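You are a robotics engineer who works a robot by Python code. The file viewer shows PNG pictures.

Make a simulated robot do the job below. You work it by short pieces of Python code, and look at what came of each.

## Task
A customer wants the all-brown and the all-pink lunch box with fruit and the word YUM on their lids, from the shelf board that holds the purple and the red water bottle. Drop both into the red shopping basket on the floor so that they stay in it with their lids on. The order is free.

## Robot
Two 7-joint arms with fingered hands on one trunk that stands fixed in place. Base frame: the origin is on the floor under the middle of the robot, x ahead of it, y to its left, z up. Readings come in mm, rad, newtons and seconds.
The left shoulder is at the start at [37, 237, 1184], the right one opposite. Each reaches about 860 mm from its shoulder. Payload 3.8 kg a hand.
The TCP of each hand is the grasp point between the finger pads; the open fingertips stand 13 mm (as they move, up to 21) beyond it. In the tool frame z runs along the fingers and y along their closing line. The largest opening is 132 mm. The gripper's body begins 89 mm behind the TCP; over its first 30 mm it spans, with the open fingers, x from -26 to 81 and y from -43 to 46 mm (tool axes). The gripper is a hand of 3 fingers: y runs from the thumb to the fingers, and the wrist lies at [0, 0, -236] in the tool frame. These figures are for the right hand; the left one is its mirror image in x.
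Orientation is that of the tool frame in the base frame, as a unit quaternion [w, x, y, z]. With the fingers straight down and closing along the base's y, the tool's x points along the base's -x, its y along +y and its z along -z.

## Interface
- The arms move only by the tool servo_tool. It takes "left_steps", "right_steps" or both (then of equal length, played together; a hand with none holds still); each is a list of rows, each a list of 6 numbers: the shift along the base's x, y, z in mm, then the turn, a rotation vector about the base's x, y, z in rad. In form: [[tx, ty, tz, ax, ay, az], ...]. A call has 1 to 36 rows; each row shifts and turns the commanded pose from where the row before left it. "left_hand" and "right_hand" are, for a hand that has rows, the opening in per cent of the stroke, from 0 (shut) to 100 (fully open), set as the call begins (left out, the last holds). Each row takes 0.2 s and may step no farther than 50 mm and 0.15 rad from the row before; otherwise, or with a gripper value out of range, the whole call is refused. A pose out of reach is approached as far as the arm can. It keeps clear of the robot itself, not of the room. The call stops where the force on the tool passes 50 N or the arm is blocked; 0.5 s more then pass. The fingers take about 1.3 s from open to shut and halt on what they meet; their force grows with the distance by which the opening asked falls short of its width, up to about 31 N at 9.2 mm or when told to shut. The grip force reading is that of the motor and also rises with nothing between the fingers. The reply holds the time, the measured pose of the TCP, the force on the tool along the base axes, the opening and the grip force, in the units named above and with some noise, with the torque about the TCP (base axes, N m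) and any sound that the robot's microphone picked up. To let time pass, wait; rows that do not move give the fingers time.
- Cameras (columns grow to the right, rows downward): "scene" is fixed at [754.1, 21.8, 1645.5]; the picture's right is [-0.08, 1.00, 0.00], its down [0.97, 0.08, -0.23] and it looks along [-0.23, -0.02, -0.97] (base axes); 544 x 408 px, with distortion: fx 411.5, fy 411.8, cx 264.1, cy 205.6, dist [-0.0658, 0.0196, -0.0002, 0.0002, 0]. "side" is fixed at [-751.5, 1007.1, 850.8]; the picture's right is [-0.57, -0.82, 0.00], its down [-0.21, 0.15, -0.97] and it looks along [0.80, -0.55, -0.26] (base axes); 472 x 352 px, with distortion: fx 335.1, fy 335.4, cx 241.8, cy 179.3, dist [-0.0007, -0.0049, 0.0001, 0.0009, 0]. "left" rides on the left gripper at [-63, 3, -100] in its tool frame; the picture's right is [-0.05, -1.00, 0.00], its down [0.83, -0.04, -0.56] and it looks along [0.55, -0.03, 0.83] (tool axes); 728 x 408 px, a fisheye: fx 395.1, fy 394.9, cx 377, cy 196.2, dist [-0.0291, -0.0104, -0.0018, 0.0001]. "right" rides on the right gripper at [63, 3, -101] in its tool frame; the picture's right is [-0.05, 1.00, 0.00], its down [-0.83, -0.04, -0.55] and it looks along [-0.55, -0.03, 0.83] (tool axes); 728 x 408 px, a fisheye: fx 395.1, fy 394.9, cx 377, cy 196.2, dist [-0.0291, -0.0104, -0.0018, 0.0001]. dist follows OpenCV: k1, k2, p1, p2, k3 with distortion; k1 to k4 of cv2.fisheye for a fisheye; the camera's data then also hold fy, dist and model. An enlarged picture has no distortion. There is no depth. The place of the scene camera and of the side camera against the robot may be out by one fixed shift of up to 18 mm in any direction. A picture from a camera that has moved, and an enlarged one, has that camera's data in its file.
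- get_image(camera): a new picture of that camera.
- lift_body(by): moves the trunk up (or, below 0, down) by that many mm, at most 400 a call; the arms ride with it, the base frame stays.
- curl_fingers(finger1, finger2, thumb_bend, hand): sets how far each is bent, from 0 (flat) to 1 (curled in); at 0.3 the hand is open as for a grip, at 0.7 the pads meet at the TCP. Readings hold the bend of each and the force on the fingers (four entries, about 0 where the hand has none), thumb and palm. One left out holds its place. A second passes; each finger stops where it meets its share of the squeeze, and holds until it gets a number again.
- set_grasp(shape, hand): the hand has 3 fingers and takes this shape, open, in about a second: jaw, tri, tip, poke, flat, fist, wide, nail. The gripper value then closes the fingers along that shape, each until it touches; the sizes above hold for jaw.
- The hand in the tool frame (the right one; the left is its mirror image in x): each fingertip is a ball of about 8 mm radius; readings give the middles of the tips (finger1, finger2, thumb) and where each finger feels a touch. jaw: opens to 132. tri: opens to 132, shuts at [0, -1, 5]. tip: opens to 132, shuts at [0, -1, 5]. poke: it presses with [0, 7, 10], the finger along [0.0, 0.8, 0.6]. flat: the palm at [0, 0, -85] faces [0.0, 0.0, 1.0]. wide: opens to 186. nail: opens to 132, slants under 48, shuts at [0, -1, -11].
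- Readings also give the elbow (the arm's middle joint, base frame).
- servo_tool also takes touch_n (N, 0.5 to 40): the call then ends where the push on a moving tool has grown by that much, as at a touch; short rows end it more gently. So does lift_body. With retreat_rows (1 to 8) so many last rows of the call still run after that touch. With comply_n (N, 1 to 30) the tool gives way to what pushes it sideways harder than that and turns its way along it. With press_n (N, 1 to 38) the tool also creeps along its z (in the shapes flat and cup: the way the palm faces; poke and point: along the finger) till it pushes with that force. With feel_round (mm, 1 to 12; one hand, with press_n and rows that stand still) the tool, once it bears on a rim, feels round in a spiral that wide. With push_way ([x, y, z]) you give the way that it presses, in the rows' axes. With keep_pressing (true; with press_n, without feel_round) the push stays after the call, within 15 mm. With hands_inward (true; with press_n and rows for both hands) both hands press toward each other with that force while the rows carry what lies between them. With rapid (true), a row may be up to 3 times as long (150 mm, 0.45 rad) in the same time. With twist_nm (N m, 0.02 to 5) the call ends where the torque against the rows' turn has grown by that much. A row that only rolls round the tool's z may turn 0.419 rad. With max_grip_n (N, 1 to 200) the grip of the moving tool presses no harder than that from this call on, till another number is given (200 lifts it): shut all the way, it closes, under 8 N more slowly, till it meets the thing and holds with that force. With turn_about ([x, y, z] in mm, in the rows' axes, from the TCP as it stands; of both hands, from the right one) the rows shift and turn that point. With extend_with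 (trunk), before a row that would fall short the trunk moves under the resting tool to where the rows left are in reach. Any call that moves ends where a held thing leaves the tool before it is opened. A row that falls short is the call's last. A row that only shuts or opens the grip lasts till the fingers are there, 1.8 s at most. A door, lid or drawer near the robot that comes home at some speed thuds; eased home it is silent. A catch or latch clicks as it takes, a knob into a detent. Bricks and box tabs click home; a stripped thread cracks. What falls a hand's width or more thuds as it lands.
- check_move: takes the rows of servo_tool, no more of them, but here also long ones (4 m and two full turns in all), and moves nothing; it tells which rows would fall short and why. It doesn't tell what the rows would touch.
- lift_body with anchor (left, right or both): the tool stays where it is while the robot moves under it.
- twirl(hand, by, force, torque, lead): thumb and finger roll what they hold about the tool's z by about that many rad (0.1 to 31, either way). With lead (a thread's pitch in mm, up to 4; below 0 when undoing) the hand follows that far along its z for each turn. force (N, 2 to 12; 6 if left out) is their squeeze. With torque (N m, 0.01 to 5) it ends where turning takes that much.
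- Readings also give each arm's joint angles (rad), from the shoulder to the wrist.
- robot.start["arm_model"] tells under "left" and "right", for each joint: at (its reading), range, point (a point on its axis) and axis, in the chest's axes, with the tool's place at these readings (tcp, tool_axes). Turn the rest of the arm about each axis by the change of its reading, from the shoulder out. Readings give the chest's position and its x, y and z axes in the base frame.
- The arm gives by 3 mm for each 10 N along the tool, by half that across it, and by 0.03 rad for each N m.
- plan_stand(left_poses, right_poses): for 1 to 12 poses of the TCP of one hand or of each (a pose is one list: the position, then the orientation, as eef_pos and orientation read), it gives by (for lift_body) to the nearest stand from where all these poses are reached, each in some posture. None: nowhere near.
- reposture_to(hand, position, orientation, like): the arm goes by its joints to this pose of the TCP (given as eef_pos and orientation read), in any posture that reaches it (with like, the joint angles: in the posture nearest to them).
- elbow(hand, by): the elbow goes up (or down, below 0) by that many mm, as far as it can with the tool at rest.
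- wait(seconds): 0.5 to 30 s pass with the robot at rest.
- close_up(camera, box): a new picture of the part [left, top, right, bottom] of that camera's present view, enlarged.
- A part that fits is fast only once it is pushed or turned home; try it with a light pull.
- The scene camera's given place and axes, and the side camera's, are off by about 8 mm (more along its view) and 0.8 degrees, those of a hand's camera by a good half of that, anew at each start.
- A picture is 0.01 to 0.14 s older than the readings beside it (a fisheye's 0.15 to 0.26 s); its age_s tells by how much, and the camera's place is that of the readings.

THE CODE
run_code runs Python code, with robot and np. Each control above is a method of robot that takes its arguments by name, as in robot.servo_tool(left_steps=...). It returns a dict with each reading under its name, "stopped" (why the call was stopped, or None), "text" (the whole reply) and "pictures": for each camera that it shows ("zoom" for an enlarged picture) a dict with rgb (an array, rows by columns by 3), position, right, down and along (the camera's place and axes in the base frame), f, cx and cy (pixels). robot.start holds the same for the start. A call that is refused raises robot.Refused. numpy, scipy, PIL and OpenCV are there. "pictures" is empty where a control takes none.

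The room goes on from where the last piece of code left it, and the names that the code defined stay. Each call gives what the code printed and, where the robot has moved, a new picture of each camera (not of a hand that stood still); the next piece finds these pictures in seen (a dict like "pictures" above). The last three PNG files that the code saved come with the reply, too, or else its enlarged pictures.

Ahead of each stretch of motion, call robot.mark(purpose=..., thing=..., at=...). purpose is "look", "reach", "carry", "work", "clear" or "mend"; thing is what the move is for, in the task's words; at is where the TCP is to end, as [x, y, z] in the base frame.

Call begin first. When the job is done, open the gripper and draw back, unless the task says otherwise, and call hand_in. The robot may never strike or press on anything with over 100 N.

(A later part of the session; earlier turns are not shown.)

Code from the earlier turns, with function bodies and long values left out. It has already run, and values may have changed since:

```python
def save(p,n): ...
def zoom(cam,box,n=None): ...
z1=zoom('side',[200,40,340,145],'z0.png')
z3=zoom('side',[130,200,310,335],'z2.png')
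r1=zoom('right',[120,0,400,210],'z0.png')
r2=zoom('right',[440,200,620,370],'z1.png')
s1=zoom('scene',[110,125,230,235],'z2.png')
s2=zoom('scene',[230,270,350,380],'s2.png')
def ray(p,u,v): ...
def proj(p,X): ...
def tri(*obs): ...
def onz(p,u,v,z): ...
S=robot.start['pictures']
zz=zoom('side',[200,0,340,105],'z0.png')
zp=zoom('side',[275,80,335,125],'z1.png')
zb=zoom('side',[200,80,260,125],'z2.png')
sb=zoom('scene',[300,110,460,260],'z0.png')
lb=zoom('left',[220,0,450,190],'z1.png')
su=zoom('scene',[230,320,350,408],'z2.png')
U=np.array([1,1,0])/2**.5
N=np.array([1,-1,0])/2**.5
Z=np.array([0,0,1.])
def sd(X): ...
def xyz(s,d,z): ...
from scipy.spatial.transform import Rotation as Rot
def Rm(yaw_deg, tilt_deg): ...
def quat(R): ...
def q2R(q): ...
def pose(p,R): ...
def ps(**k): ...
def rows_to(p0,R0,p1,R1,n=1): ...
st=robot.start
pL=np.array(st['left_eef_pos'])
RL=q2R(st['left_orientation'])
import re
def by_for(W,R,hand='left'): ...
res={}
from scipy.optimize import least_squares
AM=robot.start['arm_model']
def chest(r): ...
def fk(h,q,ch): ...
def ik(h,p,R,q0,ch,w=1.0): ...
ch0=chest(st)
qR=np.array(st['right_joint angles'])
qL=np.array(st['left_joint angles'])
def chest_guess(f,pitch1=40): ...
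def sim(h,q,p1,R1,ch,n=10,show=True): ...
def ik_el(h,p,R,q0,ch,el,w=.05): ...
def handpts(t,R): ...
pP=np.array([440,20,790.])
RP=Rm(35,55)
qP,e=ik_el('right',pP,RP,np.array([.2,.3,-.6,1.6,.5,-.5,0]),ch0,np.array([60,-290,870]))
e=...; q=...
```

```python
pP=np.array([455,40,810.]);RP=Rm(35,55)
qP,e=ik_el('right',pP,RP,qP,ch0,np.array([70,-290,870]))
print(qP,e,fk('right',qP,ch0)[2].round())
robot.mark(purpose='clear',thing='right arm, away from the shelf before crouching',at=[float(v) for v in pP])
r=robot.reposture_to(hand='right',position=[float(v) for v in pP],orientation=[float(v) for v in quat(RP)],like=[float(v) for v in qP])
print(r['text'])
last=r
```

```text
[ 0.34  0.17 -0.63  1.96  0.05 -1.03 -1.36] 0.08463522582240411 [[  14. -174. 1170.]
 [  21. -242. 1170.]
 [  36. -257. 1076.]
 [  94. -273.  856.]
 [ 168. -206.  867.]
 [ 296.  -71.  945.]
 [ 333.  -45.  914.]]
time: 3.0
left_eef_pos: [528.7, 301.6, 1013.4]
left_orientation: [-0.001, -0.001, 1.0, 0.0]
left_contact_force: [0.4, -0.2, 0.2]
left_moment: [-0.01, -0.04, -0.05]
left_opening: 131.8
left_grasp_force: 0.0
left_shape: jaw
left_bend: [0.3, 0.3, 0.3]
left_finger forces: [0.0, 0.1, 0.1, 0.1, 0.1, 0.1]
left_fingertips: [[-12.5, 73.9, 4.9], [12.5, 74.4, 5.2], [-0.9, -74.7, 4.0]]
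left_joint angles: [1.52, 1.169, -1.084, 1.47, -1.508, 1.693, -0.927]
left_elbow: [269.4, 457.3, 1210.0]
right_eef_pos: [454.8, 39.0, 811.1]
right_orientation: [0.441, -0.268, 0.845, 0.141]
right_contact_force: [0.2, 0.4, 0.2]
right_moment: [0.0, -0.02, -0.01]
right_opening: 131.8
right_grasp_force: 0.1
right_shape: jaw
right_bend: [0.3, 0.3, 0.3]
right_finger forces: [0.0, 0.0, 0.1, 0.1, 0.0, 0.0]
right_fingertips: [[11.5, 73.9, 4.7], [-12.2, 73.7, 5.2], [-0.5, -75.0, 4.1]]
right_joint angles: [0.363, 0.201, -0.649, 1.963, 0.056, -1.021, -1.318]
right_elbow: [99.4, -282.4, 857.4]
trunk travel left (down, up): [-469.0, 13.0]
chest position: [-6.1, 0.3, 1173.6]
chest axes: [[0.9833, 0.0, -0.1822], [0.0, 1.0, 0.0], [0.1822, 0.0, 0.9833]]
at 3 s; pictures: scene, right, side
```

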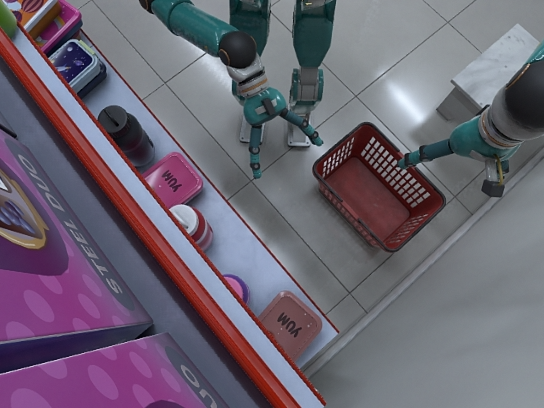

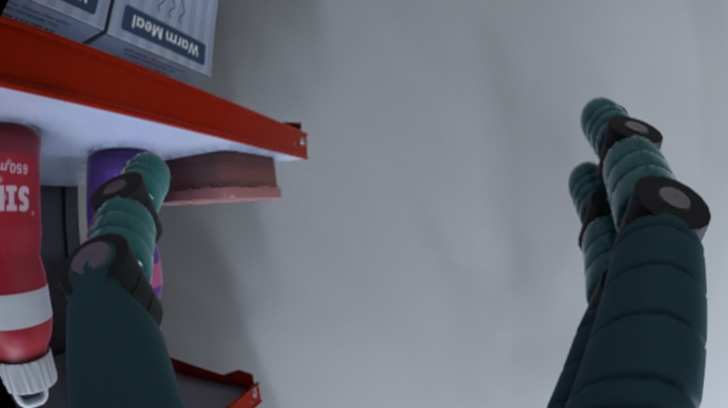

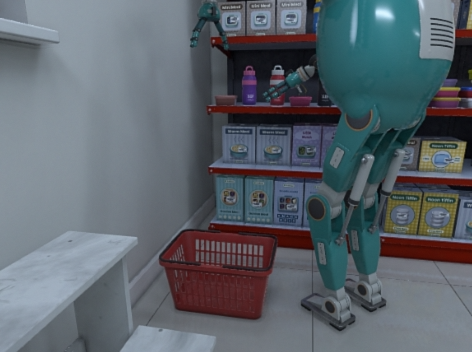

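```python
r3=zoom('right',[150,100,330,230],'z0.png')
pB0=xyz(597,440,905);RB=Rm(-37.5,38)
q=sim('left',qL,pB0,RB,ch0,6)
for f in (.25,.5,.75,1):
    ch=chest_guess(f);q,e=ik('left',pB0,RB,q,ch);t,Rt,P=fk('left',q,ch)
    print('f',f,q,round(e),'elbow',P[3].round(),sd(P[3]).round(),'wrist',P[5].round())
print(robot.check_move(left_steps=rows_to(pL,RL,pB0,RB,8))['text'])
```

```text
1 [ 1.5   1.1  -1.08  1.44 -1.58  1.57 -1.  ] 0 elbow [ 288.  442. 1199.] [ 516. -109. 1199.] wrist [ 579.  182. 1230.]
2 [ 1.48  1.02 -1.08  1.4  -1.65  1.43 -1.09] 0 elbow [ 300.  426. 1184.] [ 513.  -89. 1184.] wrist [ 573.  204. 1207.]
3 [ 1.46  0.94 -1.09  1.33 -1.71  1.3  -1.2 ] 0 elbow [ 312.  407. 1168.] [ 509.  -67. 1168.] wrist [ 569.  225. 1182.]
4 [ 1.44  0.85 -1.08  1.22 -1.75  1.15 -1.33] 0 elbow [ 323.  385. 1150.] [ 501.  -44. 1150.] wrist [ 569.  248. 1154.]
5 [ 1.42  0.74 -1.07  1.07 -1.76  1.01 -1.51] 0 elbow [ 333.  356. 1132.] [ 488.  -16. 1132.] wrist [ 572.  271. 1124.]
6 [ 1.41  0.6  -1.03  0.84 -1.71  0.87 -1.78] 0 elbow [ 343.  315. 1113.] [ 466.   19. 1113.] wrist [ 578.  296. 1091.]
f 0.25 [ 1.6   0.82 -0.98  1.18 -1.75  1.05 -1.55] 0 elbow [ 369.  361. 1054.] [ 516.    6. 1054.] wrist [ 618.  200. 1091.]
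f 0.5 [ 1.84  0.95 -0.9   1.32 -1.72  1.25 -1.45] 0 elbow [397. 376. 995.] [546.  14. 995.] wrist [ 618.  200. 1091.]
f 0.75 [ 2.13  1.   -0.83  1.33 -1.67  1.46 -1.41] 0 elbow [427. 370. 937.] [563.  40. 937.] wrist [ 618.  200. 1091.]
f 1 [ 2.47  0.98 -0.8   1.2  -1.66  1.67 -1.42] 0 elbow [455. 345. 887.] [566.  77. 887.] wrist [ 618.  200. 1091.]
every row is in reach
left fingertips at the last pose, as now bent (base frame): [[788.0, 163.0, 908.0], [773.0, 174.0, 894.0], [689.0, 51.0, 902.0]]
at 3 s; pictures: scene, side, z0.png
```

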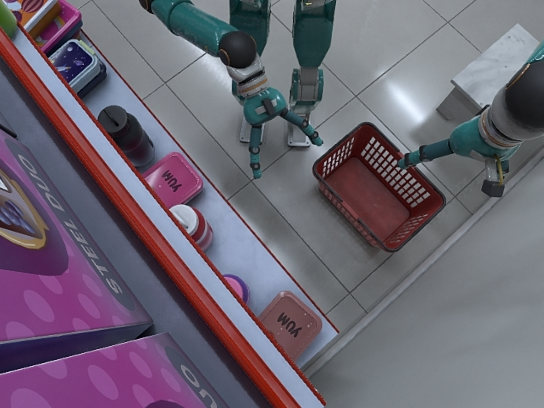

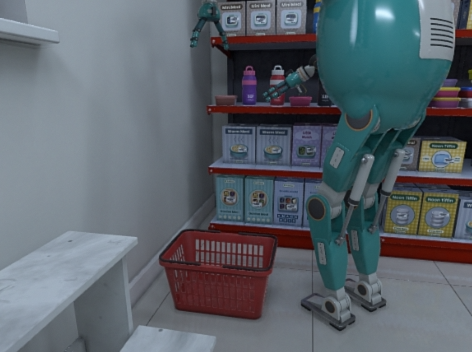

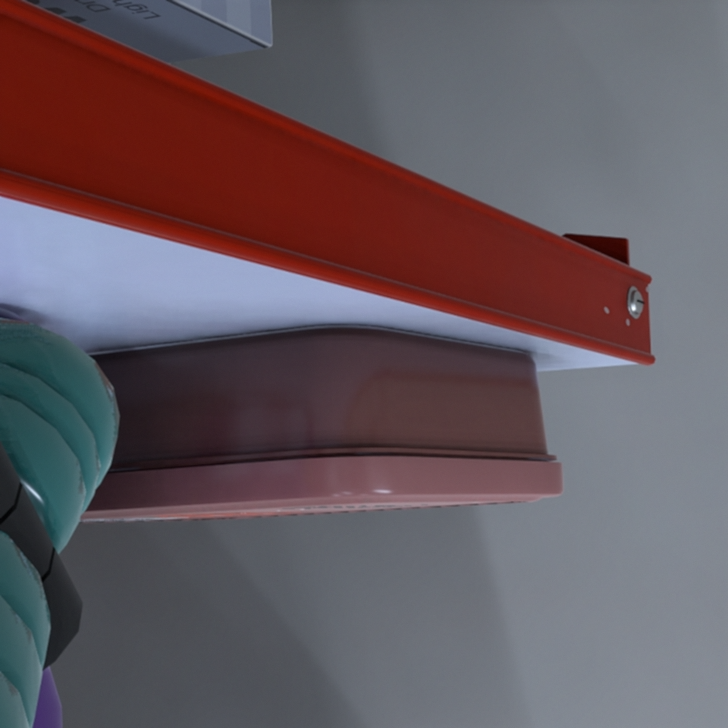

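```python
def ons(p,u,v,s):
    o,d=ray(p,u,v);return o+d*(s-o@U)/(d@U)
print(r3['position'],sd(ons(r3,652,362,684)),sd(ons(r3,652,276,684)),sd(ons(r3,562,494,645)),sd(ons(r3,562,462,645)),sd(ons(r3,533,353,640)))
def cur(h='left'): return np.array(last[h+'_eef_pos']),q2R(last[h+'_orientation'])
def ease(n):
    t=np.linspace(0,1,n+1);return .5*t+.5*(1-np.cos(np.pi*t))/2
def path_rows(p0,R0,p1,R1,step=35,astep=.1):
    rv=Rot.from_matrix(R1@R0.T).as_rotvec()
    n=int(max(1,np.ceil(1.3*max(np.linalg.norm(p1-p0)/step,np.linalg.norm(rv)/astep))))
    return [list(map(float,np.r_[(p1-p0)*k,rv*k])) for k in np.diff(ease(n))]
def brief(r):
    print('t',r['time'],'stopped',r['stopped'])
    for k in ['left_eef_pos','left_orientation','left_contact_force','left_moment','left_opening','left_grasp_force','left_finger forces','left_fingertips','left_joint angles','left_elbow','right_eef_pos','right_elbow','right_contact_force','chest position','trunk travel left (down, up)']: print(k,r.get(k))
    print('sd tcp',sd(r['left_eef_pos']),'R elbow',sd(r['right_elbow']),'pitch',np.degrees(np.arcsin(r['chest axes'][2][0])))
    for k in r:
        if k not in st and k!='pictures': print(k,r[k])
robot.mark(purpose='reach',thing='brown lunch box',at=[float(v) for v in pB0])
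last=robot.servo_tool(left_steps=path_rows(*cur(),pB0,RB,45,.13))
brief(last)
```

```text
[356.6 -26.  817.1] [684.   447.2  758.26] [684.   445.87 726.91] [645.   465.86 805.73] [645.   465.42 794.95] [640.   471.97 758.2 ]
t 5.5 stopped None
left_eef_pos [734.6, 111.3, 906.4]
left_orientation [0.307, 0.304, 0.896, -0.104]
left_contact_force [-0.3, 1.0, 0.0]
left_moment [0.01, 0.01, -0.01]
left_opening 131.8
left_grasp_force 0.1
left_finger forces [0.1, 0.1, 0.1, 0.1, 0.0, 0.0]
left_fingertips [[-12.5, 73.9, 4.9], [12.5, 74.4, 5.2], [-0.9, -74.7, 4.0]]
left_joint angles [1.414, 0.597, -1.026, 0.843, -1.712, 0.878, -1.782]
left_elbow [342.4, 317.5, 1112.5]
right_eef_pos [455.0, 39.1, 811.0]
right_elbow [99.4, -282.4, 857.4]
right_contact_force [0.1, 0.5, -0.7]
chest position [-6.1, 0.2, 1173.6]
trunk travel left (down, up) [-469.0, 13.0]
sd tcp [598.14 440.74 906.4 ] R elbow [-129.4   269.97  857.4 ] pitch 10.497929881727636
left joints allow a turn about the tool's z of [1.222, -4.887]
at 5 s; pictures: scene, left, side
```

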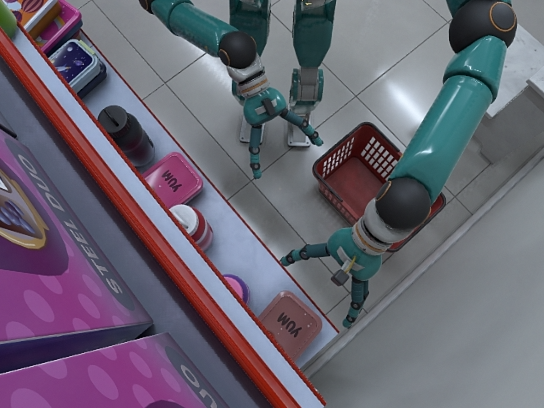

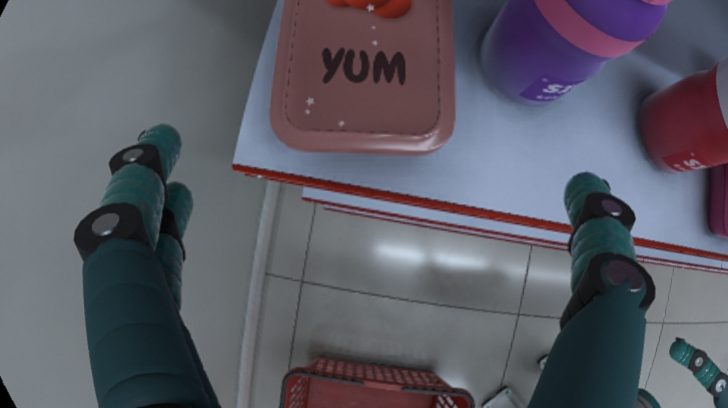

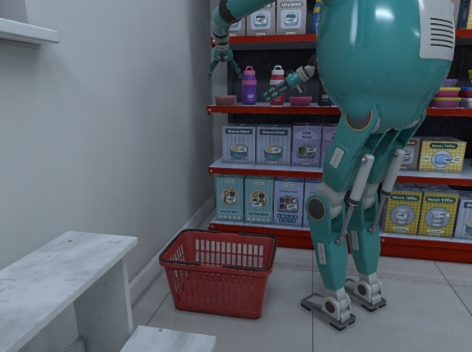

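```python
L1=seen['left'];SC1=seen['scene'];SD1=seen['side'];stL1=last
l1=zoom('left',[220,0,480,200],'z0.png')
robot.mark(purpose='reach',thing='brown lunch box',at=[float(v) for v in pB0])
last=robot.lift_body(by=-200,anchor='left')
brief(last)
print(last['right_joint angles'])
```

```text
t 9.1 stopped None
left_eef_pos [732.7, 111.9, 906.2]
left_orientation [0.31, 0.304, 0.895, -0.103]
left_contact_force [0.0, 0.2, 0.4]
left_moment [0.0, 0.0, 0.01]
left_opening 131.8
left_grasp_force 0.1
left_finger forces [0.1, 0.0, 0.1, 0.0, 0.1, 0.0]
left_fingertips [[-12.5, 73.9, 4.9], [12.5, 74.4, 5.2], [-0.9, -74.7, 4.0]]
left_joint angles [1.99, 0.983, -0.869, 1.333, -1.747, 1.286, -1.447]
left_elbow [400.4, 375.2, 984.9]
right_eef_pos [455.0, 40.8, 611.5]
right_elbow [155.9, -318.7, 651.7]
right_contact_force [0.5, 0.5, 0.8]
chest position [60.5, 0.1, 973.9]
trunk travel left (down, up) [-269.0, 213.0]
sd tcp [597.22 438.97 906.2 ] R elbow [-115.12  335.59  651.7 ] pitch 34.26352269127722
[0.714, 0.393, -0.744, 2.173, -0.094, -1.119, -1.082]
at 9 s; pictures: scene, right, side, z0.png
```

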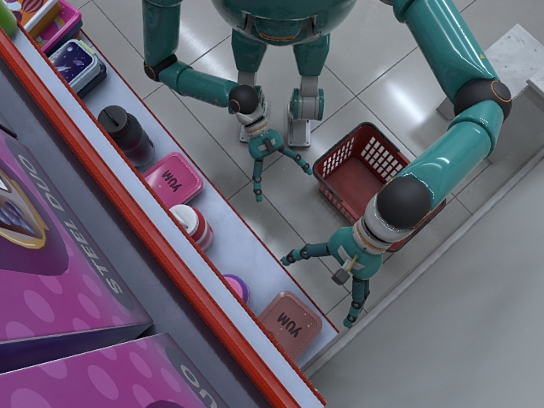

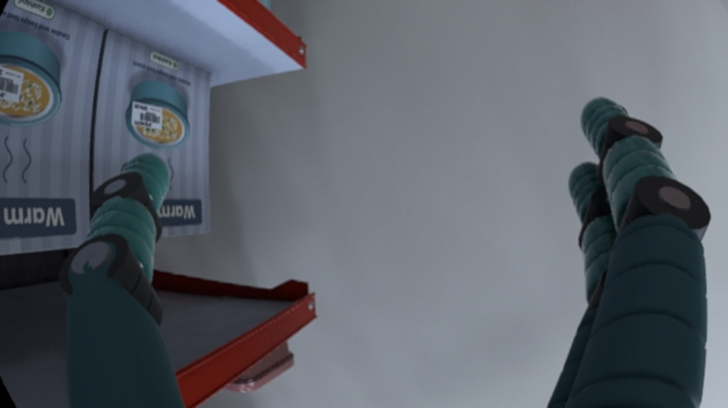

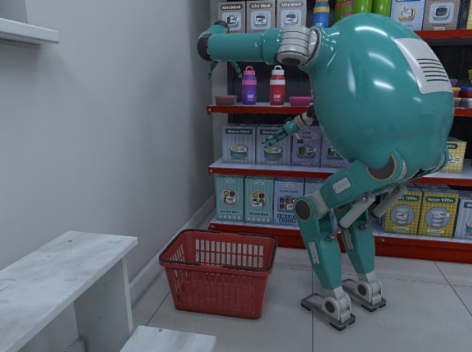

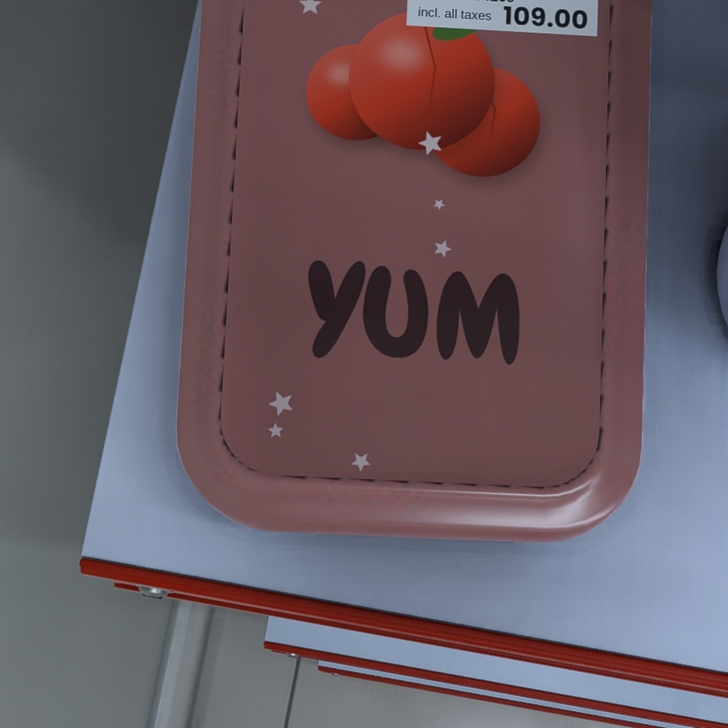

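```python
R2=seen['right'];SC2=seen['scene'];SD2=seen['side']
r4=zoom('right',[230,260,350,400],'z0.png')
l2=zoom('left',[220,0,480,200])
sc_h=zoom('scene',[270,220,380,340],'z1.png')
ltip=zoom('left',[110,100,230,220],'z2.png')
```

```text
at 9 s; pictures: z0.png, z1.png, z2.png
```

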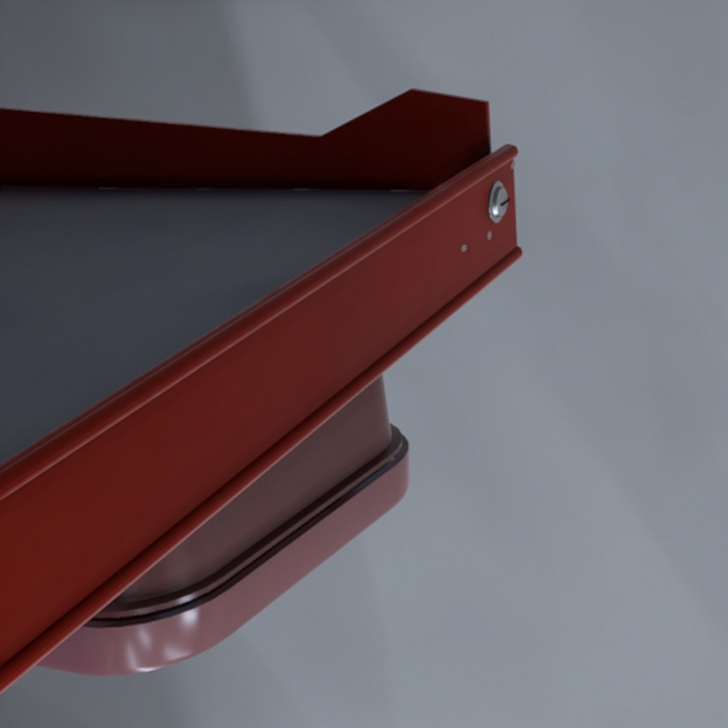

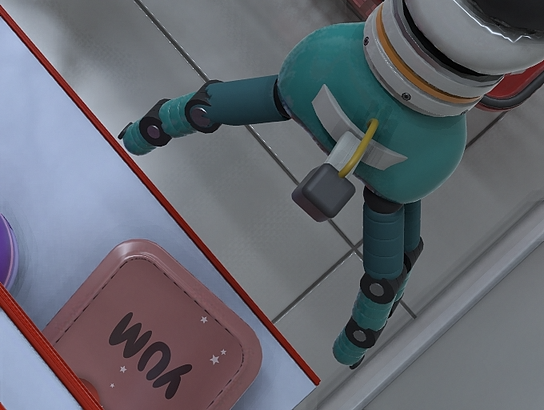

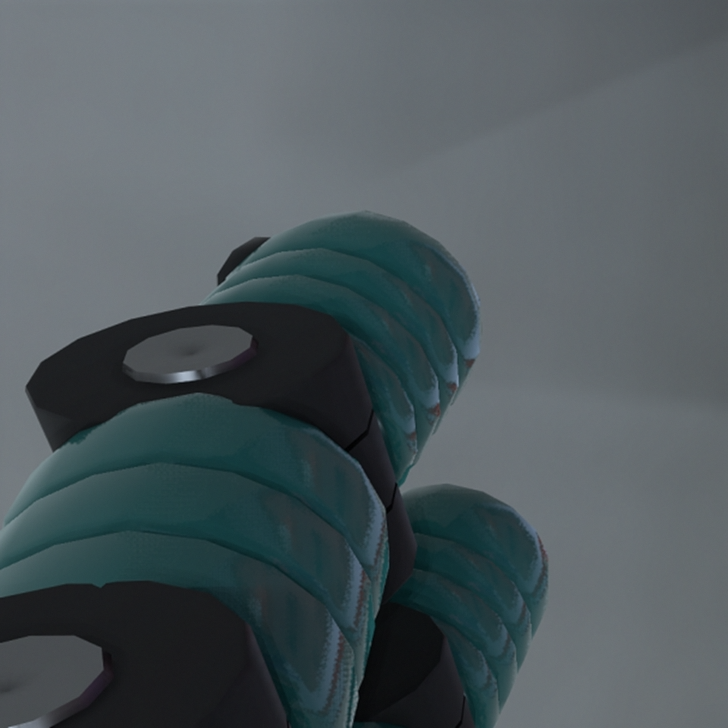

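```python
CAM={}
def reg(c,*ps_):
    for p in ps_: CAM[id(p)]=c
reg('right',r1,r2,r3,r4,S['right'],R2);reg('left',l1,lb,S['left'],L1,l2);reg('scene',s1,s2,sb,su,sc_h,S['scene'],SC2);reg('side',z1,z3,zz,zp,zb,S['side'])
OBS={
'A':[(r2,376,312),(s2,327,162),(l1,361,462)],'B':[(r2,384,349),(s2,339,207),(l1,281,403)],'C':[(r2,399,341),(s2,348,198),(l1,276,430)],
'D':[(r2,242,371),(s2,240,216),(l1,442,248)],'E':[(r2,223,387),(s2,228,234),(l1,439,204)],'F':[(r2,201,410),(l1,430,143)],'G':[(r2,199,478),(l1,310,5)],
'p1':[(r1,376,355),(s1,260,196)],'p2':[(r1,427,411),(s1,279,237)],'p3':[(r1,364,408),(s1,237,229)],'p4':[(r1,315,361),(s1,218,194)],
'corner':[(s2,451,232),(r3,653,360),(l1,81,566),(zb,54,202),(r4,520,252)],
'screw':[(r2,458,214),(r3,637,302),(zb,77,233),(l1,153,592),(r4,500,202)],
'chip1':[(r3,606,310),(r4,464,248),(zb,112,224)],'chip2':[(r3,628,322),(r4,489,236),(zb,86,221)],
'h1':[(sb,165,248),(lb,555,293),(z3,285,87)],'h2':[(sb,211,297),(lb,483,209),(z3,237,82)],'h3':[(sb,322,113),(lb,311,520),(z3,243,173)],'h4':[(sb,366,160),(lb,237,453),(z3,186,168)],
}
FIX=[] # known points: (pic,u,v,X,sigma_mm)
def tipsw(r,h):
    return np.array(r[h+'_eef_pos'])+np.array(r[h+'_fingertips'])@q2R(r[h+'_orientation']).T
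T=tipsw(st,'left');print('L tips proj',proj(S['left'],T))
T2=tipsw(st,'right');print('R tips proj',proj(S['right'],T2))
T3=tipsw(last,'left');print('scene tips',proj(sc_h,T3),'ltip',proj(ltip,T3))
FIX+=[(S['left'],160,143,T[0],1.5),(S['left'],586,194,T[2],1.5),(S['right'],605,117,T2[0],1.5),(S['right'],145,174,T2[2],1.5),(sc_h,135,141,T3[2],2.5),(sc_h,347,350,T3[0],2.5)]
cams=['right','left','scene','side'];sig={'right':(3,.006),'left':(3,.006),'scene':(8,.011),'side':(8,.011)}
def corr(p,x,c=None):
    c=c or CAM[id(p)];i=cams.index(c);B=np.stack([p['right'],p['down'],p['along']],1)
    Bn=B@Rot.from_rotvec(x[6*i+3:6*i+6]).as_matrix()
    q=dict(p);q['position']=np.array(p['position'])+B@x[6*i:6*i+3];q['right'],q['down'],q['along']=Bn.T
    return q
def bundle():
    names=list(OBS);X0=np.array([tri(*OBS[n])[0] for n in names])
    def f(x):
        out=[]
        for i,c in enumerate(cams): out+=list(x[6*i:6*i+3]/sig[c][0])+list(x[6*i+3:6*i+6]/sig[c][1])
        for j,n in enumerate(names):
            X=x[24+3*j:27+3*j]
            for p,u,v in OBS[n]:
                o,d=ray(corr(p,x),u,v);out+=list(np.cross(X-o,d)/(.5+np.linalg.norm(X-o)*.001))
        for p,u,v,X,s_ in FIX:
            o,d=ray(corr(p,x),u,v);out+=list(np.cross(X-o,d)/s_)
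        return np.array(out)
    s=least_squares(f,np.r_[np.zeros(24),X0.ravel()],x_scale=np.r_[[1,1,1,.002,.002,.002]*4,np.ones(X0.size)])
    C=np.linalg.inv(s.jac.T@s.jac)
    print('cost',s.cost,'max',abs(s.fun).max())
    for i,c in enumerate(cams): print(c,s.x[6*i:6*i+3],np.degrees(s.x[6*i+3:6*i+6]))
    for j,n in enumerate(names): print(n,sd(s.x[24+3*j:27+3*j]),np.sqrt(np.diag(C)[24+3*j:27+3*j]))
    return s.x[:24]
XC=bundle()
```

```text
L tips proj [[160.5  135.05]
 [174.15 198.28]
 [597.26 187.16]]
R tips proj [[600.66 137.22]
 [585.51 196.06]
 [165.89 188.19]]
scene tips [[335.57 377.96]
 [354.52 347.83]
 [128.41 166.65]] ltip [[ 329.14  259.08]
 [ 420.19  550.89]
 [2338.61  499.17]]
cost 13.206842089963788 max 2.110367886151083
right [3.2  4.26 6.33] [-0.02 -0.25  0.12]
left [ 1.88 -1.12 -4.06] [ 0.26 -0.16 -0.02]
scene [-1.77 11.21 -4.02] [-0.09 -0.35  0.02]
side [-0.62  0.53 -0.42] [-0.2  -0.57 -0.13]
A [621.   481.62 812.19] [1.18 1.07 2.19]
B [641.92 491.91 811.44] [1.31 1.1  2.29]
C [641.71 485.33 811.88] [1.28 1.1  2.28]
D [611.6  535.41 811.7 ] [1.32 1.13 2.17]
E [614.25 546.23 811.23] [1.37 1.15 2.18]
F [618.87 560.6  811.38] [1.66 1.24 2.34]
G [652.74 588.22 812.38] [2.13 1.3  2.57]
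p1 [216.37 520.71 807.17] [1.53 2.44 5.73]
p2 [243.15 527.17 806.74] [1.65 2.07 5.15]
p3 [223.47 542.94 807.14] [1.67 2.41 5.29]
p4 [199.73 538.59 807.57] [1.57 2.77 5.73]
corner [698.56 450.76 760.41] [1.13 1.21 1.72]
screw [682.87 449.13 741.25] [1.09 1.22 1.66]
chip1 [659.71 451.1  747.4 ] [2.36 1.5  1.64]
chip2 [677.28 450.81 749.21] [2.4  1.55 1.68]
h1 [457.86  92.13 230.17] [3.1  3.29 4.06]
h2 [542.62  91.8  232.49] [3.09 3.23 4.02]
h3 [ 456.2  -197.6   230.73] [3.63 3.63 4.31]
h4 [ 540.55 -197.91  229.33] [3.6  3.59 4.3 ]
at 9 s; pictures: none, as the robot has not moved
```

```python
def C(p,c=None): return corr(p,XC,c)
l1c=C(l1)
Lft=np.array([onz(l1c,*uv,805) for uv in [(177,425),(202,0)]]);Rgt=np.array([onz(l1c,*uv,805) for uv in [(641,445),(651,0)]]);Fr=np.array([onz(l1c,*uv,803) for uv in [(270,531),(545,541)]])
print(sd(Lft),sd(Rgt),sd(Fr))
for E in (Lft,Rgt): dd=E[1]-E[0];print(np.degrees(np.arctan2(dd[1],dd[0])))
hd=np.radians(-37.5);nB=np.array([np.cos(hd),np.sin(hd),0]);yB=np.array([-np.sin(hd),np.cos(hd),0])
print('left',Lft@yB,'right',Rgt@yB,'front',Fr@nB,'back',[onz(C(r2),*uv,808)@nB for uv in [(135,520),(165,527)]],[onz(C(r2),*uv,808)@yB for uv in [(232,222),(105,355),(450,350),(200,521)]])
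print('scene',[onz(C(s2),*uv,805)@yB for uv in [(222,93),(153,172),(384,225),(285,345)]],[onz(C(s2),*uv,805)@nB for uv in [(280,85),(383,180)]])
print('heights',sd(ons(C(r3),562,494,655)),sd(ons(C(r3),562,462,655)),sd(ons(C(r3),533,353,650)),sd(ons(C(r3),410,502,590)))
print('pink',np.array([sd(onz(C(r1),*uv,803)) for uv in [(325,208),(188,452),(410,182),(565,312),(576,395),(408,593),(345,603),(190,505)]]))
print('pink scene',np.array([sd(onz(C(s1),*uv,802)) for uv in [(265,110),(170,186),(315,108),(392,198),(385,248),(325,297)]]))
def ond(p,u,v,dd):
    o,d=ray(p,u,v);return o+d*(dd-o@N)/(d@N)
for uv in [(112,134),(112,155),(122,206),(287,134),(273,206)]: print('zp',sd(ond(C(zp),*uv,480)))
for uv in [(77,100),(333,140)]: print('bottle edges',sd(ond(C(zp),*uv,545)))
for uv in [(115,124),(115,143),(125,200)]: print('zb',sd(ond(C(zb),*uv,490)))
```

```text
[[666.22 484.31 805.  ]
 [680.73 589.82 805.  ]] [[556.71 499.43 805.  ]
 [571.87 611.43 805.  ]] [[640.34 463.56 803.  ]
 [575.44 472.79 803.  ]]
-37.17047824120946
-37.29528094855869
left [597.31 597.92] right [486.76 487.17] front [543.18 543.85] back [np.float64(710.1224725631425), np.float64(706.4403989957704)] [np.float64(479.38469103736367), np.float64(489.89092453437195), np.float64(598.0396598360652), np.float64(598.464114961674)]
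scene [np.float64(486.6279776085986), np.float64(486.88537800470164), np.float64(597.1582779218878), np.float64(597.910441693767)] [np.float64(544.479057916162), np.float64(544.757663815481)]
heights [655.   467.94 809.75] [655.   467.47 798.86] [650.   474.02 761.73] [590.   485.   811.62]
pink [[176.16 488.44 803.  ]
 [176.57 612.76 803.  ]
 [194.66 460.91 803.  ]
 [261.97 459.54 803.  ]
 [284.92 482.5  803.  ]
 [283.77 612.78 803.  ]
 [264.07 638.18 803.  ]
 [187.23 636.79 803.  ]]
pink scene [[173.67 486.36 802.  ]
 [175.3  557.14 802.  ]
 [191.84 463.04 802.  ]
 [265.07 462.72 802.  ]
 [286.2  484.49 802.  ]
 [286.85 528.75 802.  ]]
zp [281.   480.   805.78]
zp [280.52 480.   792.77]
zp [273.01 480.   761.01]
zp [171.81 480.   806.28]
zp [178.15 480.   761.92]
bottle edges [308.47 545.   825.79]
bottle edges [141.92 545.   800.95]
zb [666.9  490.   810.25]
zb [667.18 490.   797.92]
zb [661.07 490.   760.71]
at 9 s; pictures: none, as the robot has not moved
```

```python
p0,R0=cur()
def ontool(p,u,v,xt):
    o,d=ray(p,u,v);o=R0.T@(o-p0);d=R0.T@d;return o+d*(xt-o[0])/d[0]
for uv,xt in [((137,142),-1),((153,131),-9),((201,116),-10),((283,98),0),((347,350),-12.5),((359,337),-21),((377,288),-22),((383,200),-12.5)]: print(ontool(C(sc_h),*uv,xt))
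for uv,xt in [((133,156),-21),((105,223),-22),((612,208),-9),((622,273),-10)]: print('L',ontool(C(L1),*uv,xt))
for t in (38,34,30):
    RB2=Rm(-37.3,t);pB=542.3*yB+612*nB+798*Z
    print(t,pB,sd(pB),robot.check_move(left_steps=rows_to(p0,R0,pB,RB2,4))['text'])
    print(ik('left',pB,RB2,np.array(last['left_joint angles']),chest(last)))
```

```text
[ -1.   -75.99   5.29]
[ -9.   -72.79 -17.01]
[-10.   -59.07 -48.69]
[  0.   -34.92 -84.69]
[-12.5   73.49   3.76]
[-21.    70.24 -17.87]
[-22.    57.63 -52.16]
[-12.5   30.73 -88.53]
L [-21.    66.8  -20.13]
L [-22.    56.29 -50.35]
L [ -9.   -71.85 -17.6 ]
L [-10.   -58.6  -46.68]
38 [815.66  57.67 798.  ] [617.54 535.98 798.  ] every row is in reach
left fingertips at the last pose, as now bent (base frame): [[871.0, 109.0, 801.0], [856.0, 120.0, 786.0], [772.0, -4.0, 795.0]]
(array([ 1.99,  0.62, -0.94,  0.75, -1.8 ,  1.06, -1.72]), np.float64(0.012170597758332688))
34 [815.66  57.67 798.  ] [617.54 535.98 798.  ] every row is in reach
left fingertips at the last pose, as now bent (base frame): [[871.0, 109.0, 800.0], [855.0, 121.0, 787.0], [772.0, -3.0, 795.0]]
(array([ 2.05,  0.55, -0.94,  0.59, -1.78,  1.12, -1.79]), np.float64(0.02186782254228576))
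30 [815.66  57.67 798.  ] [617.54 535.98 798.  ] every row is in reach
left fingertips at the last pose, as now bent (base frame): [[871.0, 109.0, 799.0], [855.0, 121.0, 787.0], [772.0, -3.0, 795.0]]
(array([ 2.16,  0.41, -0.93,  0.25, -1.76,  1.17, -1.97]), np.float64(0.2222054506511695))
at 9 s; pictures: scene, side
```

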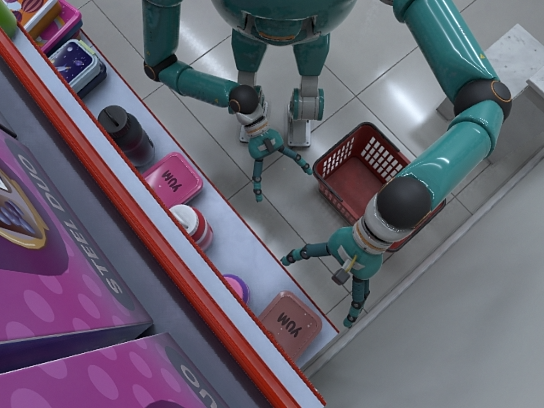

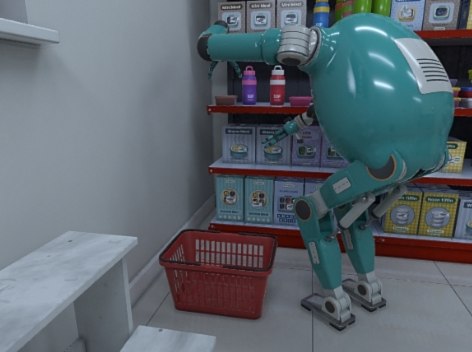

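```python
RB2=Rm(-37.3,36);pB=542.3*yB+614*nB+799*Z
robot.mark(purpose='reach',thing='brown lunch box',at=[float(v) for v in pB])
pm=pB-RB2[:,2]*30
last=robot.servo_tool(left_steps=path_rows(*cur(),pm,RB2,30))
print(last['stopped'],last['left_eef_pos'],pm,last['left_contact_force'])
if last['stopped'] is None:
    last=robot.servo_tool(left_steps=rows_to(*cur(),pB,RB2,3),touch_n=5)
brief(last);print(pB)
```

```text
None [802.1, 68.2, 822.7] [803.22  67.14 823.27] [-0.3, 1.1, -0.2]
t 12.4 stopped None
left_eef_pos [818.6, 55.4, 797.9]
left_orientation [0.294, 0.305, 0.901, -0.098]
left_contact_force [0.2, -0.4, 0.6]
left_moment [0.03, -0.02, 0.02]
left_opening 131.8
left_grasp_force 0.0
left_finger forces [0.0, 0.1, 0.0, 0.0, 0.0, 0.1]
left_fingertips [[-12.5, 73.9, 4.9], [12.5, 74.4, 5.2], [-0.9, -74.7, 4.0]]
left_joint angles [2.033, 0.571, -0.948, 0.634, -1.778, 1.086, -1.777]
left_elbow [434.0, 245.5, 957.0]
right_eef_pos [454.8, 40.8, 611.0]
right_elbow [158.0, -318.5, 649.3]
right_contact_force [-0.2, -0.4, 0.1]
chest position [60.6, 0.1, 973.9]
trunk travel left (down, up) [-269.0, 213.0]
sd tcp [618.01 539.66 797.9 ] R elbow [-113.49  336.94  649.3 ] pitch 34.270455677318715
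left joints allow a turn about the tool's z of [1.222, -4.887]
[817.25  56.46 799.  ]
at 12 s; pictures: scene, left, side
```

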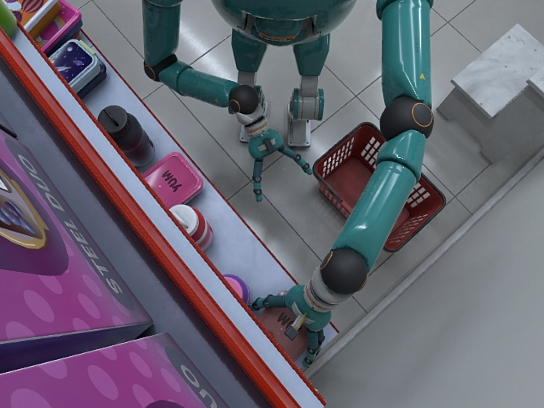

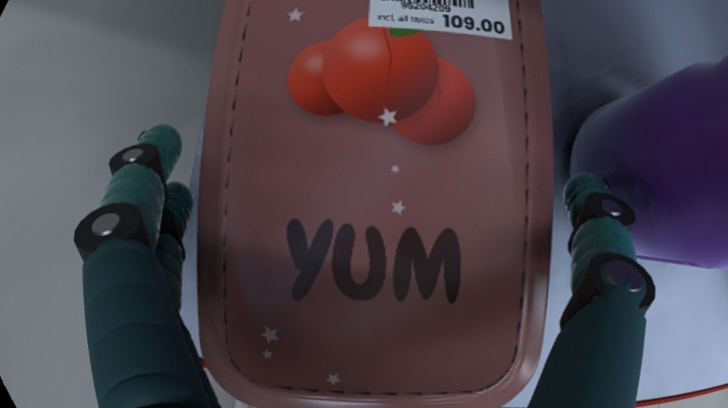

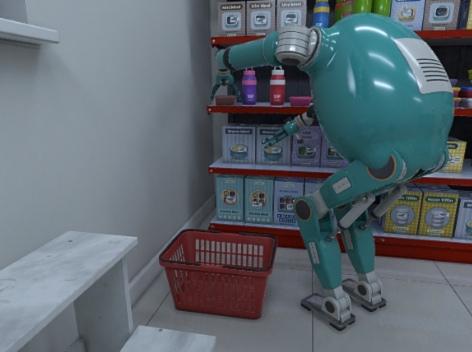

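```python
L2=seen['left'];reg('left',L2)
for n,uv in zip('ABCDEFG',[(333,379),(269,334),(267,354),(398,207),(395,168),(388,117),(295,14)]): OBS[n].append((L2,*uv))
XC=bundle()
robot.mark(purpose='reach',thing='brown lunch box',at=[float(v) for v in pB])
last=robot.servo_tool(left_steps=[[0]*6],left_hand=0,max_grip_n=20)
brief(last);print(last['text'])
zoom('side',[200,60,260,120],'z0.png');
```

```text
cost 16.734737114465542 max 2.203347539772088
right [3.22 4.24 6.61] [ 0.03 -0.28  0.1 ]
left [ 1.36 -1.65 -5.04] [ 0.03 -0.01  0.15]
scene [-0.3  15.   -3.18] [ 0.14 -0.48 -0.04]
side [0.11 0.15 0.17] [-0.19 -0.53 -0.44]
A [621.06 481.96 810.77] [0.91 0.98 1.64]
B [641.79 492.18 810.38] [0.93 1.01 1.71]
C [641.66 485.66 810.59] [0.92 1.02 1.68]
D [611.34 535.37 811.31] [0.96 0.97 1.82]
E [613.94 545.99 811.01] [0.99 0.98 1.88]
F [618.3  559.93 811.51] [1.1  1.02 1.99]
G [651.84 587.69 812.38] [1.6  1.06 2.35]
p1 [216.04 521.27 805.84] [1.53 2.32 5.55]
p2 [242.92 527.69 805.5 ] [1.63 1.96 4.98]
p3 [223.18 543.53 805.85] [1.66 2.28 5.12]
p4 [199.35 539.22 806.21] [1.56 2.64 5.56]
corner [698.47 450.72 759.99] [1.01 1.11 1.65]
screw [682.74 449.03 740.78] [1.01 1.13 1.58]
chip1 [659.77 451.21 747.02] [2.31 1.43 1.57]
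chip2 [677.33 450.92 748.8 ] [2.35 1.48 1.61]
h1 [454.39  92.22 231.23] [2.48 2.23 3.88]
h2 [539.14  91.89 233.05] [2.44 2.16 3.86]
h3 [ 452.65 -197.63  231.56] [3.04 2.62 4.08]
h4 [ 536.97 -197.95  229.67] [2.99 2.59 4.07]
t 14.1 stopped None
left_eef_pos [818.6, 55.4, 797.7]
left_orientation [0.294, 0.305, 0.901, -0.098]
left_contact_force [-0.4, 0.8, -0.4]
left_moment [-0.01, -0.02, -0.01]
left_opening 104.9
left_grasp_force 20.0
left_finger forces [3.0, 3.4, 0.1, 0.0, 6.5, 0.0]
left_fingertips [[-12.3, 61.3, 5.5], [12.0, 57.5, 5.6], [-0.3, -63.1, 4.9]]
left_joint angles [2.032, 0.572, -0.948, 0.635, -1.78, 1.086, -1.775]
left_elbow [434.0, 245.5, 957.0]
right_eef_pos [453.7, 40.5, 609.6]
right_elbow [158.0, -318.5, 649.3]
right_contact_force [0.9, 0.2, 0.2]
chest position [60.7, 0.1, 973.9]
trunk travel left (down, up) [-269.0, 213.0]
sd tcp [618.01 539.66 797.7 ] R elbow [-113.49  336.94  649.3 ] pitch 34.270455677318715
left_mean force [0.08, 0.06, 0.17]
left_touch [[-12.5, 54.2, 5.7], [9.5, 52.7, -6.1], [0.3, -56.0, -1.7]]
right_mean force [-0.09, -0.23, -0.09]
left joints allow a turn about the tool's z of [1.222, -4.887]
time: 14.1
left_eef_pos: [818.6, 55.4, 797.7]
left_orientation: [0.294, 0.305, 0.901, -0.098]
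left_contact_force: [-0.4, 0.8, -0.4]
left_mean force: [0.08, 0.06, 0.17]
left_moment: [-0.01, -0.02, -0.01]
left_opening: 104.9
left_grasp_force: 20.0
left_shape: jaw
left_bend: [0.38, 0.4, 0.38]
left_finger forces: [3.0, 3.4, 0.1, 0.0, 6.5, 0.0]
left_fingertips: [[-12.3, 61.3, 5.5], [12.0, 57.5, 5.6], [-0.3, -63.1, 4.9]]
left_touch: [[-12.5, 54.2, 5.7], [9.5, 52.7, -6.1], [0.3, -56.0, -1.7]]
left_joint angles: [2.032, 0.572, -0.948, 0.635, -1.78, 1.086, -1.775]
left_elbow: [434.0, 245.5, 957.0]
right_eef_pos: [453.7, 40.5, 609.6]
right_orientation: [0.442, -0.267, 0.845, 0.139]
right_contact_force: [0.9, 0.2, 0.2]
right_mean force: [-0.09, -0.23, -0.09]
right_moment: [0.01, 0.01, -0.02]
right_opening: 131.8
right_grasp_force: 0.1
right_shape: jaw
right_bend: [0.3, 0.3, 0.3]
right_finger forces: [0.1, 0.0, 0.1, 0.1, 0.0, 0.0]
right_fingertips: [[11.5, 73.9, 4.7], [-12.2, 73.7, 5.2], [-0.5, -75.0, 4.1]]
right_joint angles: [0.714, 0.393, -0.744, 2.173, -0.094, -1.119, -1.082]
right_elbow: [158.0, -318.5, 649.3]
left joints allow a turn about the tool's z of: [1.222, -4.887]
trunk travel left (down, up): [-269.0, 213.0]
chest position: [60.7, 0.1, 973.9]
chest axes: [[0.8264, 0.0, -0.5631], [0.0, 1.0, 0.0], [0.5631, 0.0, 0.8264]]
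at 14 s; pictures: scene, left, side, z0.png
```

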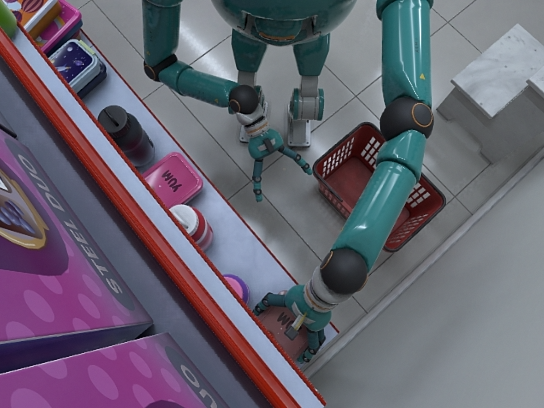

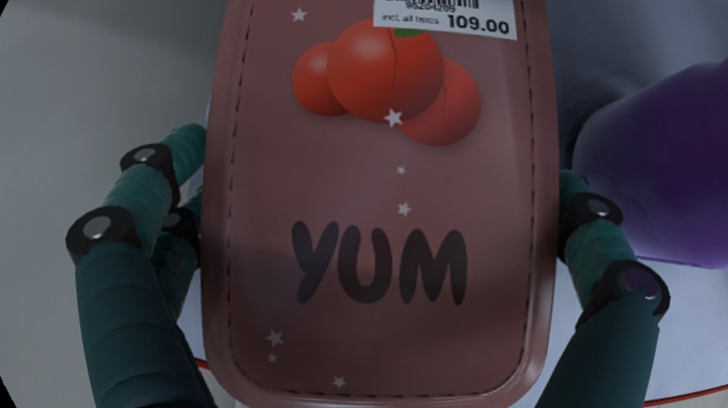

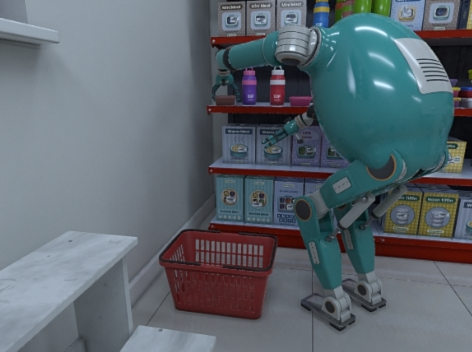

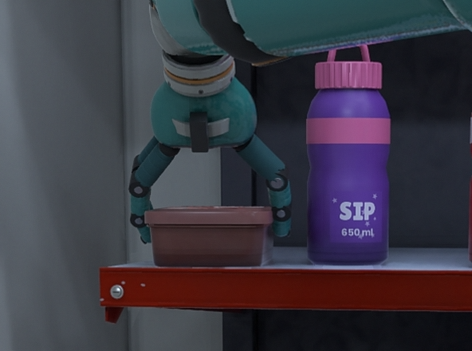

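```python
p0,R0=cur();pl=p0+35*Z-25*nB
robot.mark(purpose='carry',thing='brown lunch box',at=[float(v) for v in pl])
rows=[[0,0,4,0,0,0],list(map(float,np.r_[-3*nB+9*Z,0,0,0])),list(map(float,np.r_[-9*nB+12*Z,0,0,0])),list(map(float,np.r_[-13*nB+10*Z,0,0,0]))]
last=robot.servo_tool(left_steps=rows,max_grip_n=28)
brief(last)
zoom('side',[200,60,260,120],'z0.png');
```

```text
t 15.5 stopped None
left_eef_pos [797.8, 69.0, 833.5]
left_orientation [0.294, 0.304, 0.901, -0.097]
left_contact_force [1.2, 0.1, -0.5]
left_moment [0.0, -0.01, -0.03]
left_opening 100.5
left_grasp_force 28.1
left_finger forces [14.9, 16.2, 0.0, 0.1, 31.4, 0.0]
left_fingertips [[-12.0, 59.1, 5.5], [11.8, 55.7, 5.1], [0.5, -60.1, 3.7]]
left_joint angles [2.025, 0.702, -0.948, 0.873, -1.787, 1.161, -1.648]
left_elbow [428.1, 286.0, 967.4]
right_eef_pos [453.8, 40.4, 609.5]
right_elbow [158.0, -318.5, 649.3]
right_contact_force [-0.4, 0.1, 0.5]
chest position [60.8, 0.0, 973.9]
trunk travel left (down, up) [-269.0, 213.0]
sd tcp [612.92 515.34 833.5 ] R elbow [-113.49  336.94  649.3 ] pitch 34.27738923504278
left_touch [[-12.1, 55.2, 4.6], [10.9, 53.5, -3.8], [-0.5, -54.2, -2.1]]
left joints allow a turn about the tool's z of [1.222, -4.712]
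at 15 s; pictures: scene, left, side, z0.png
```

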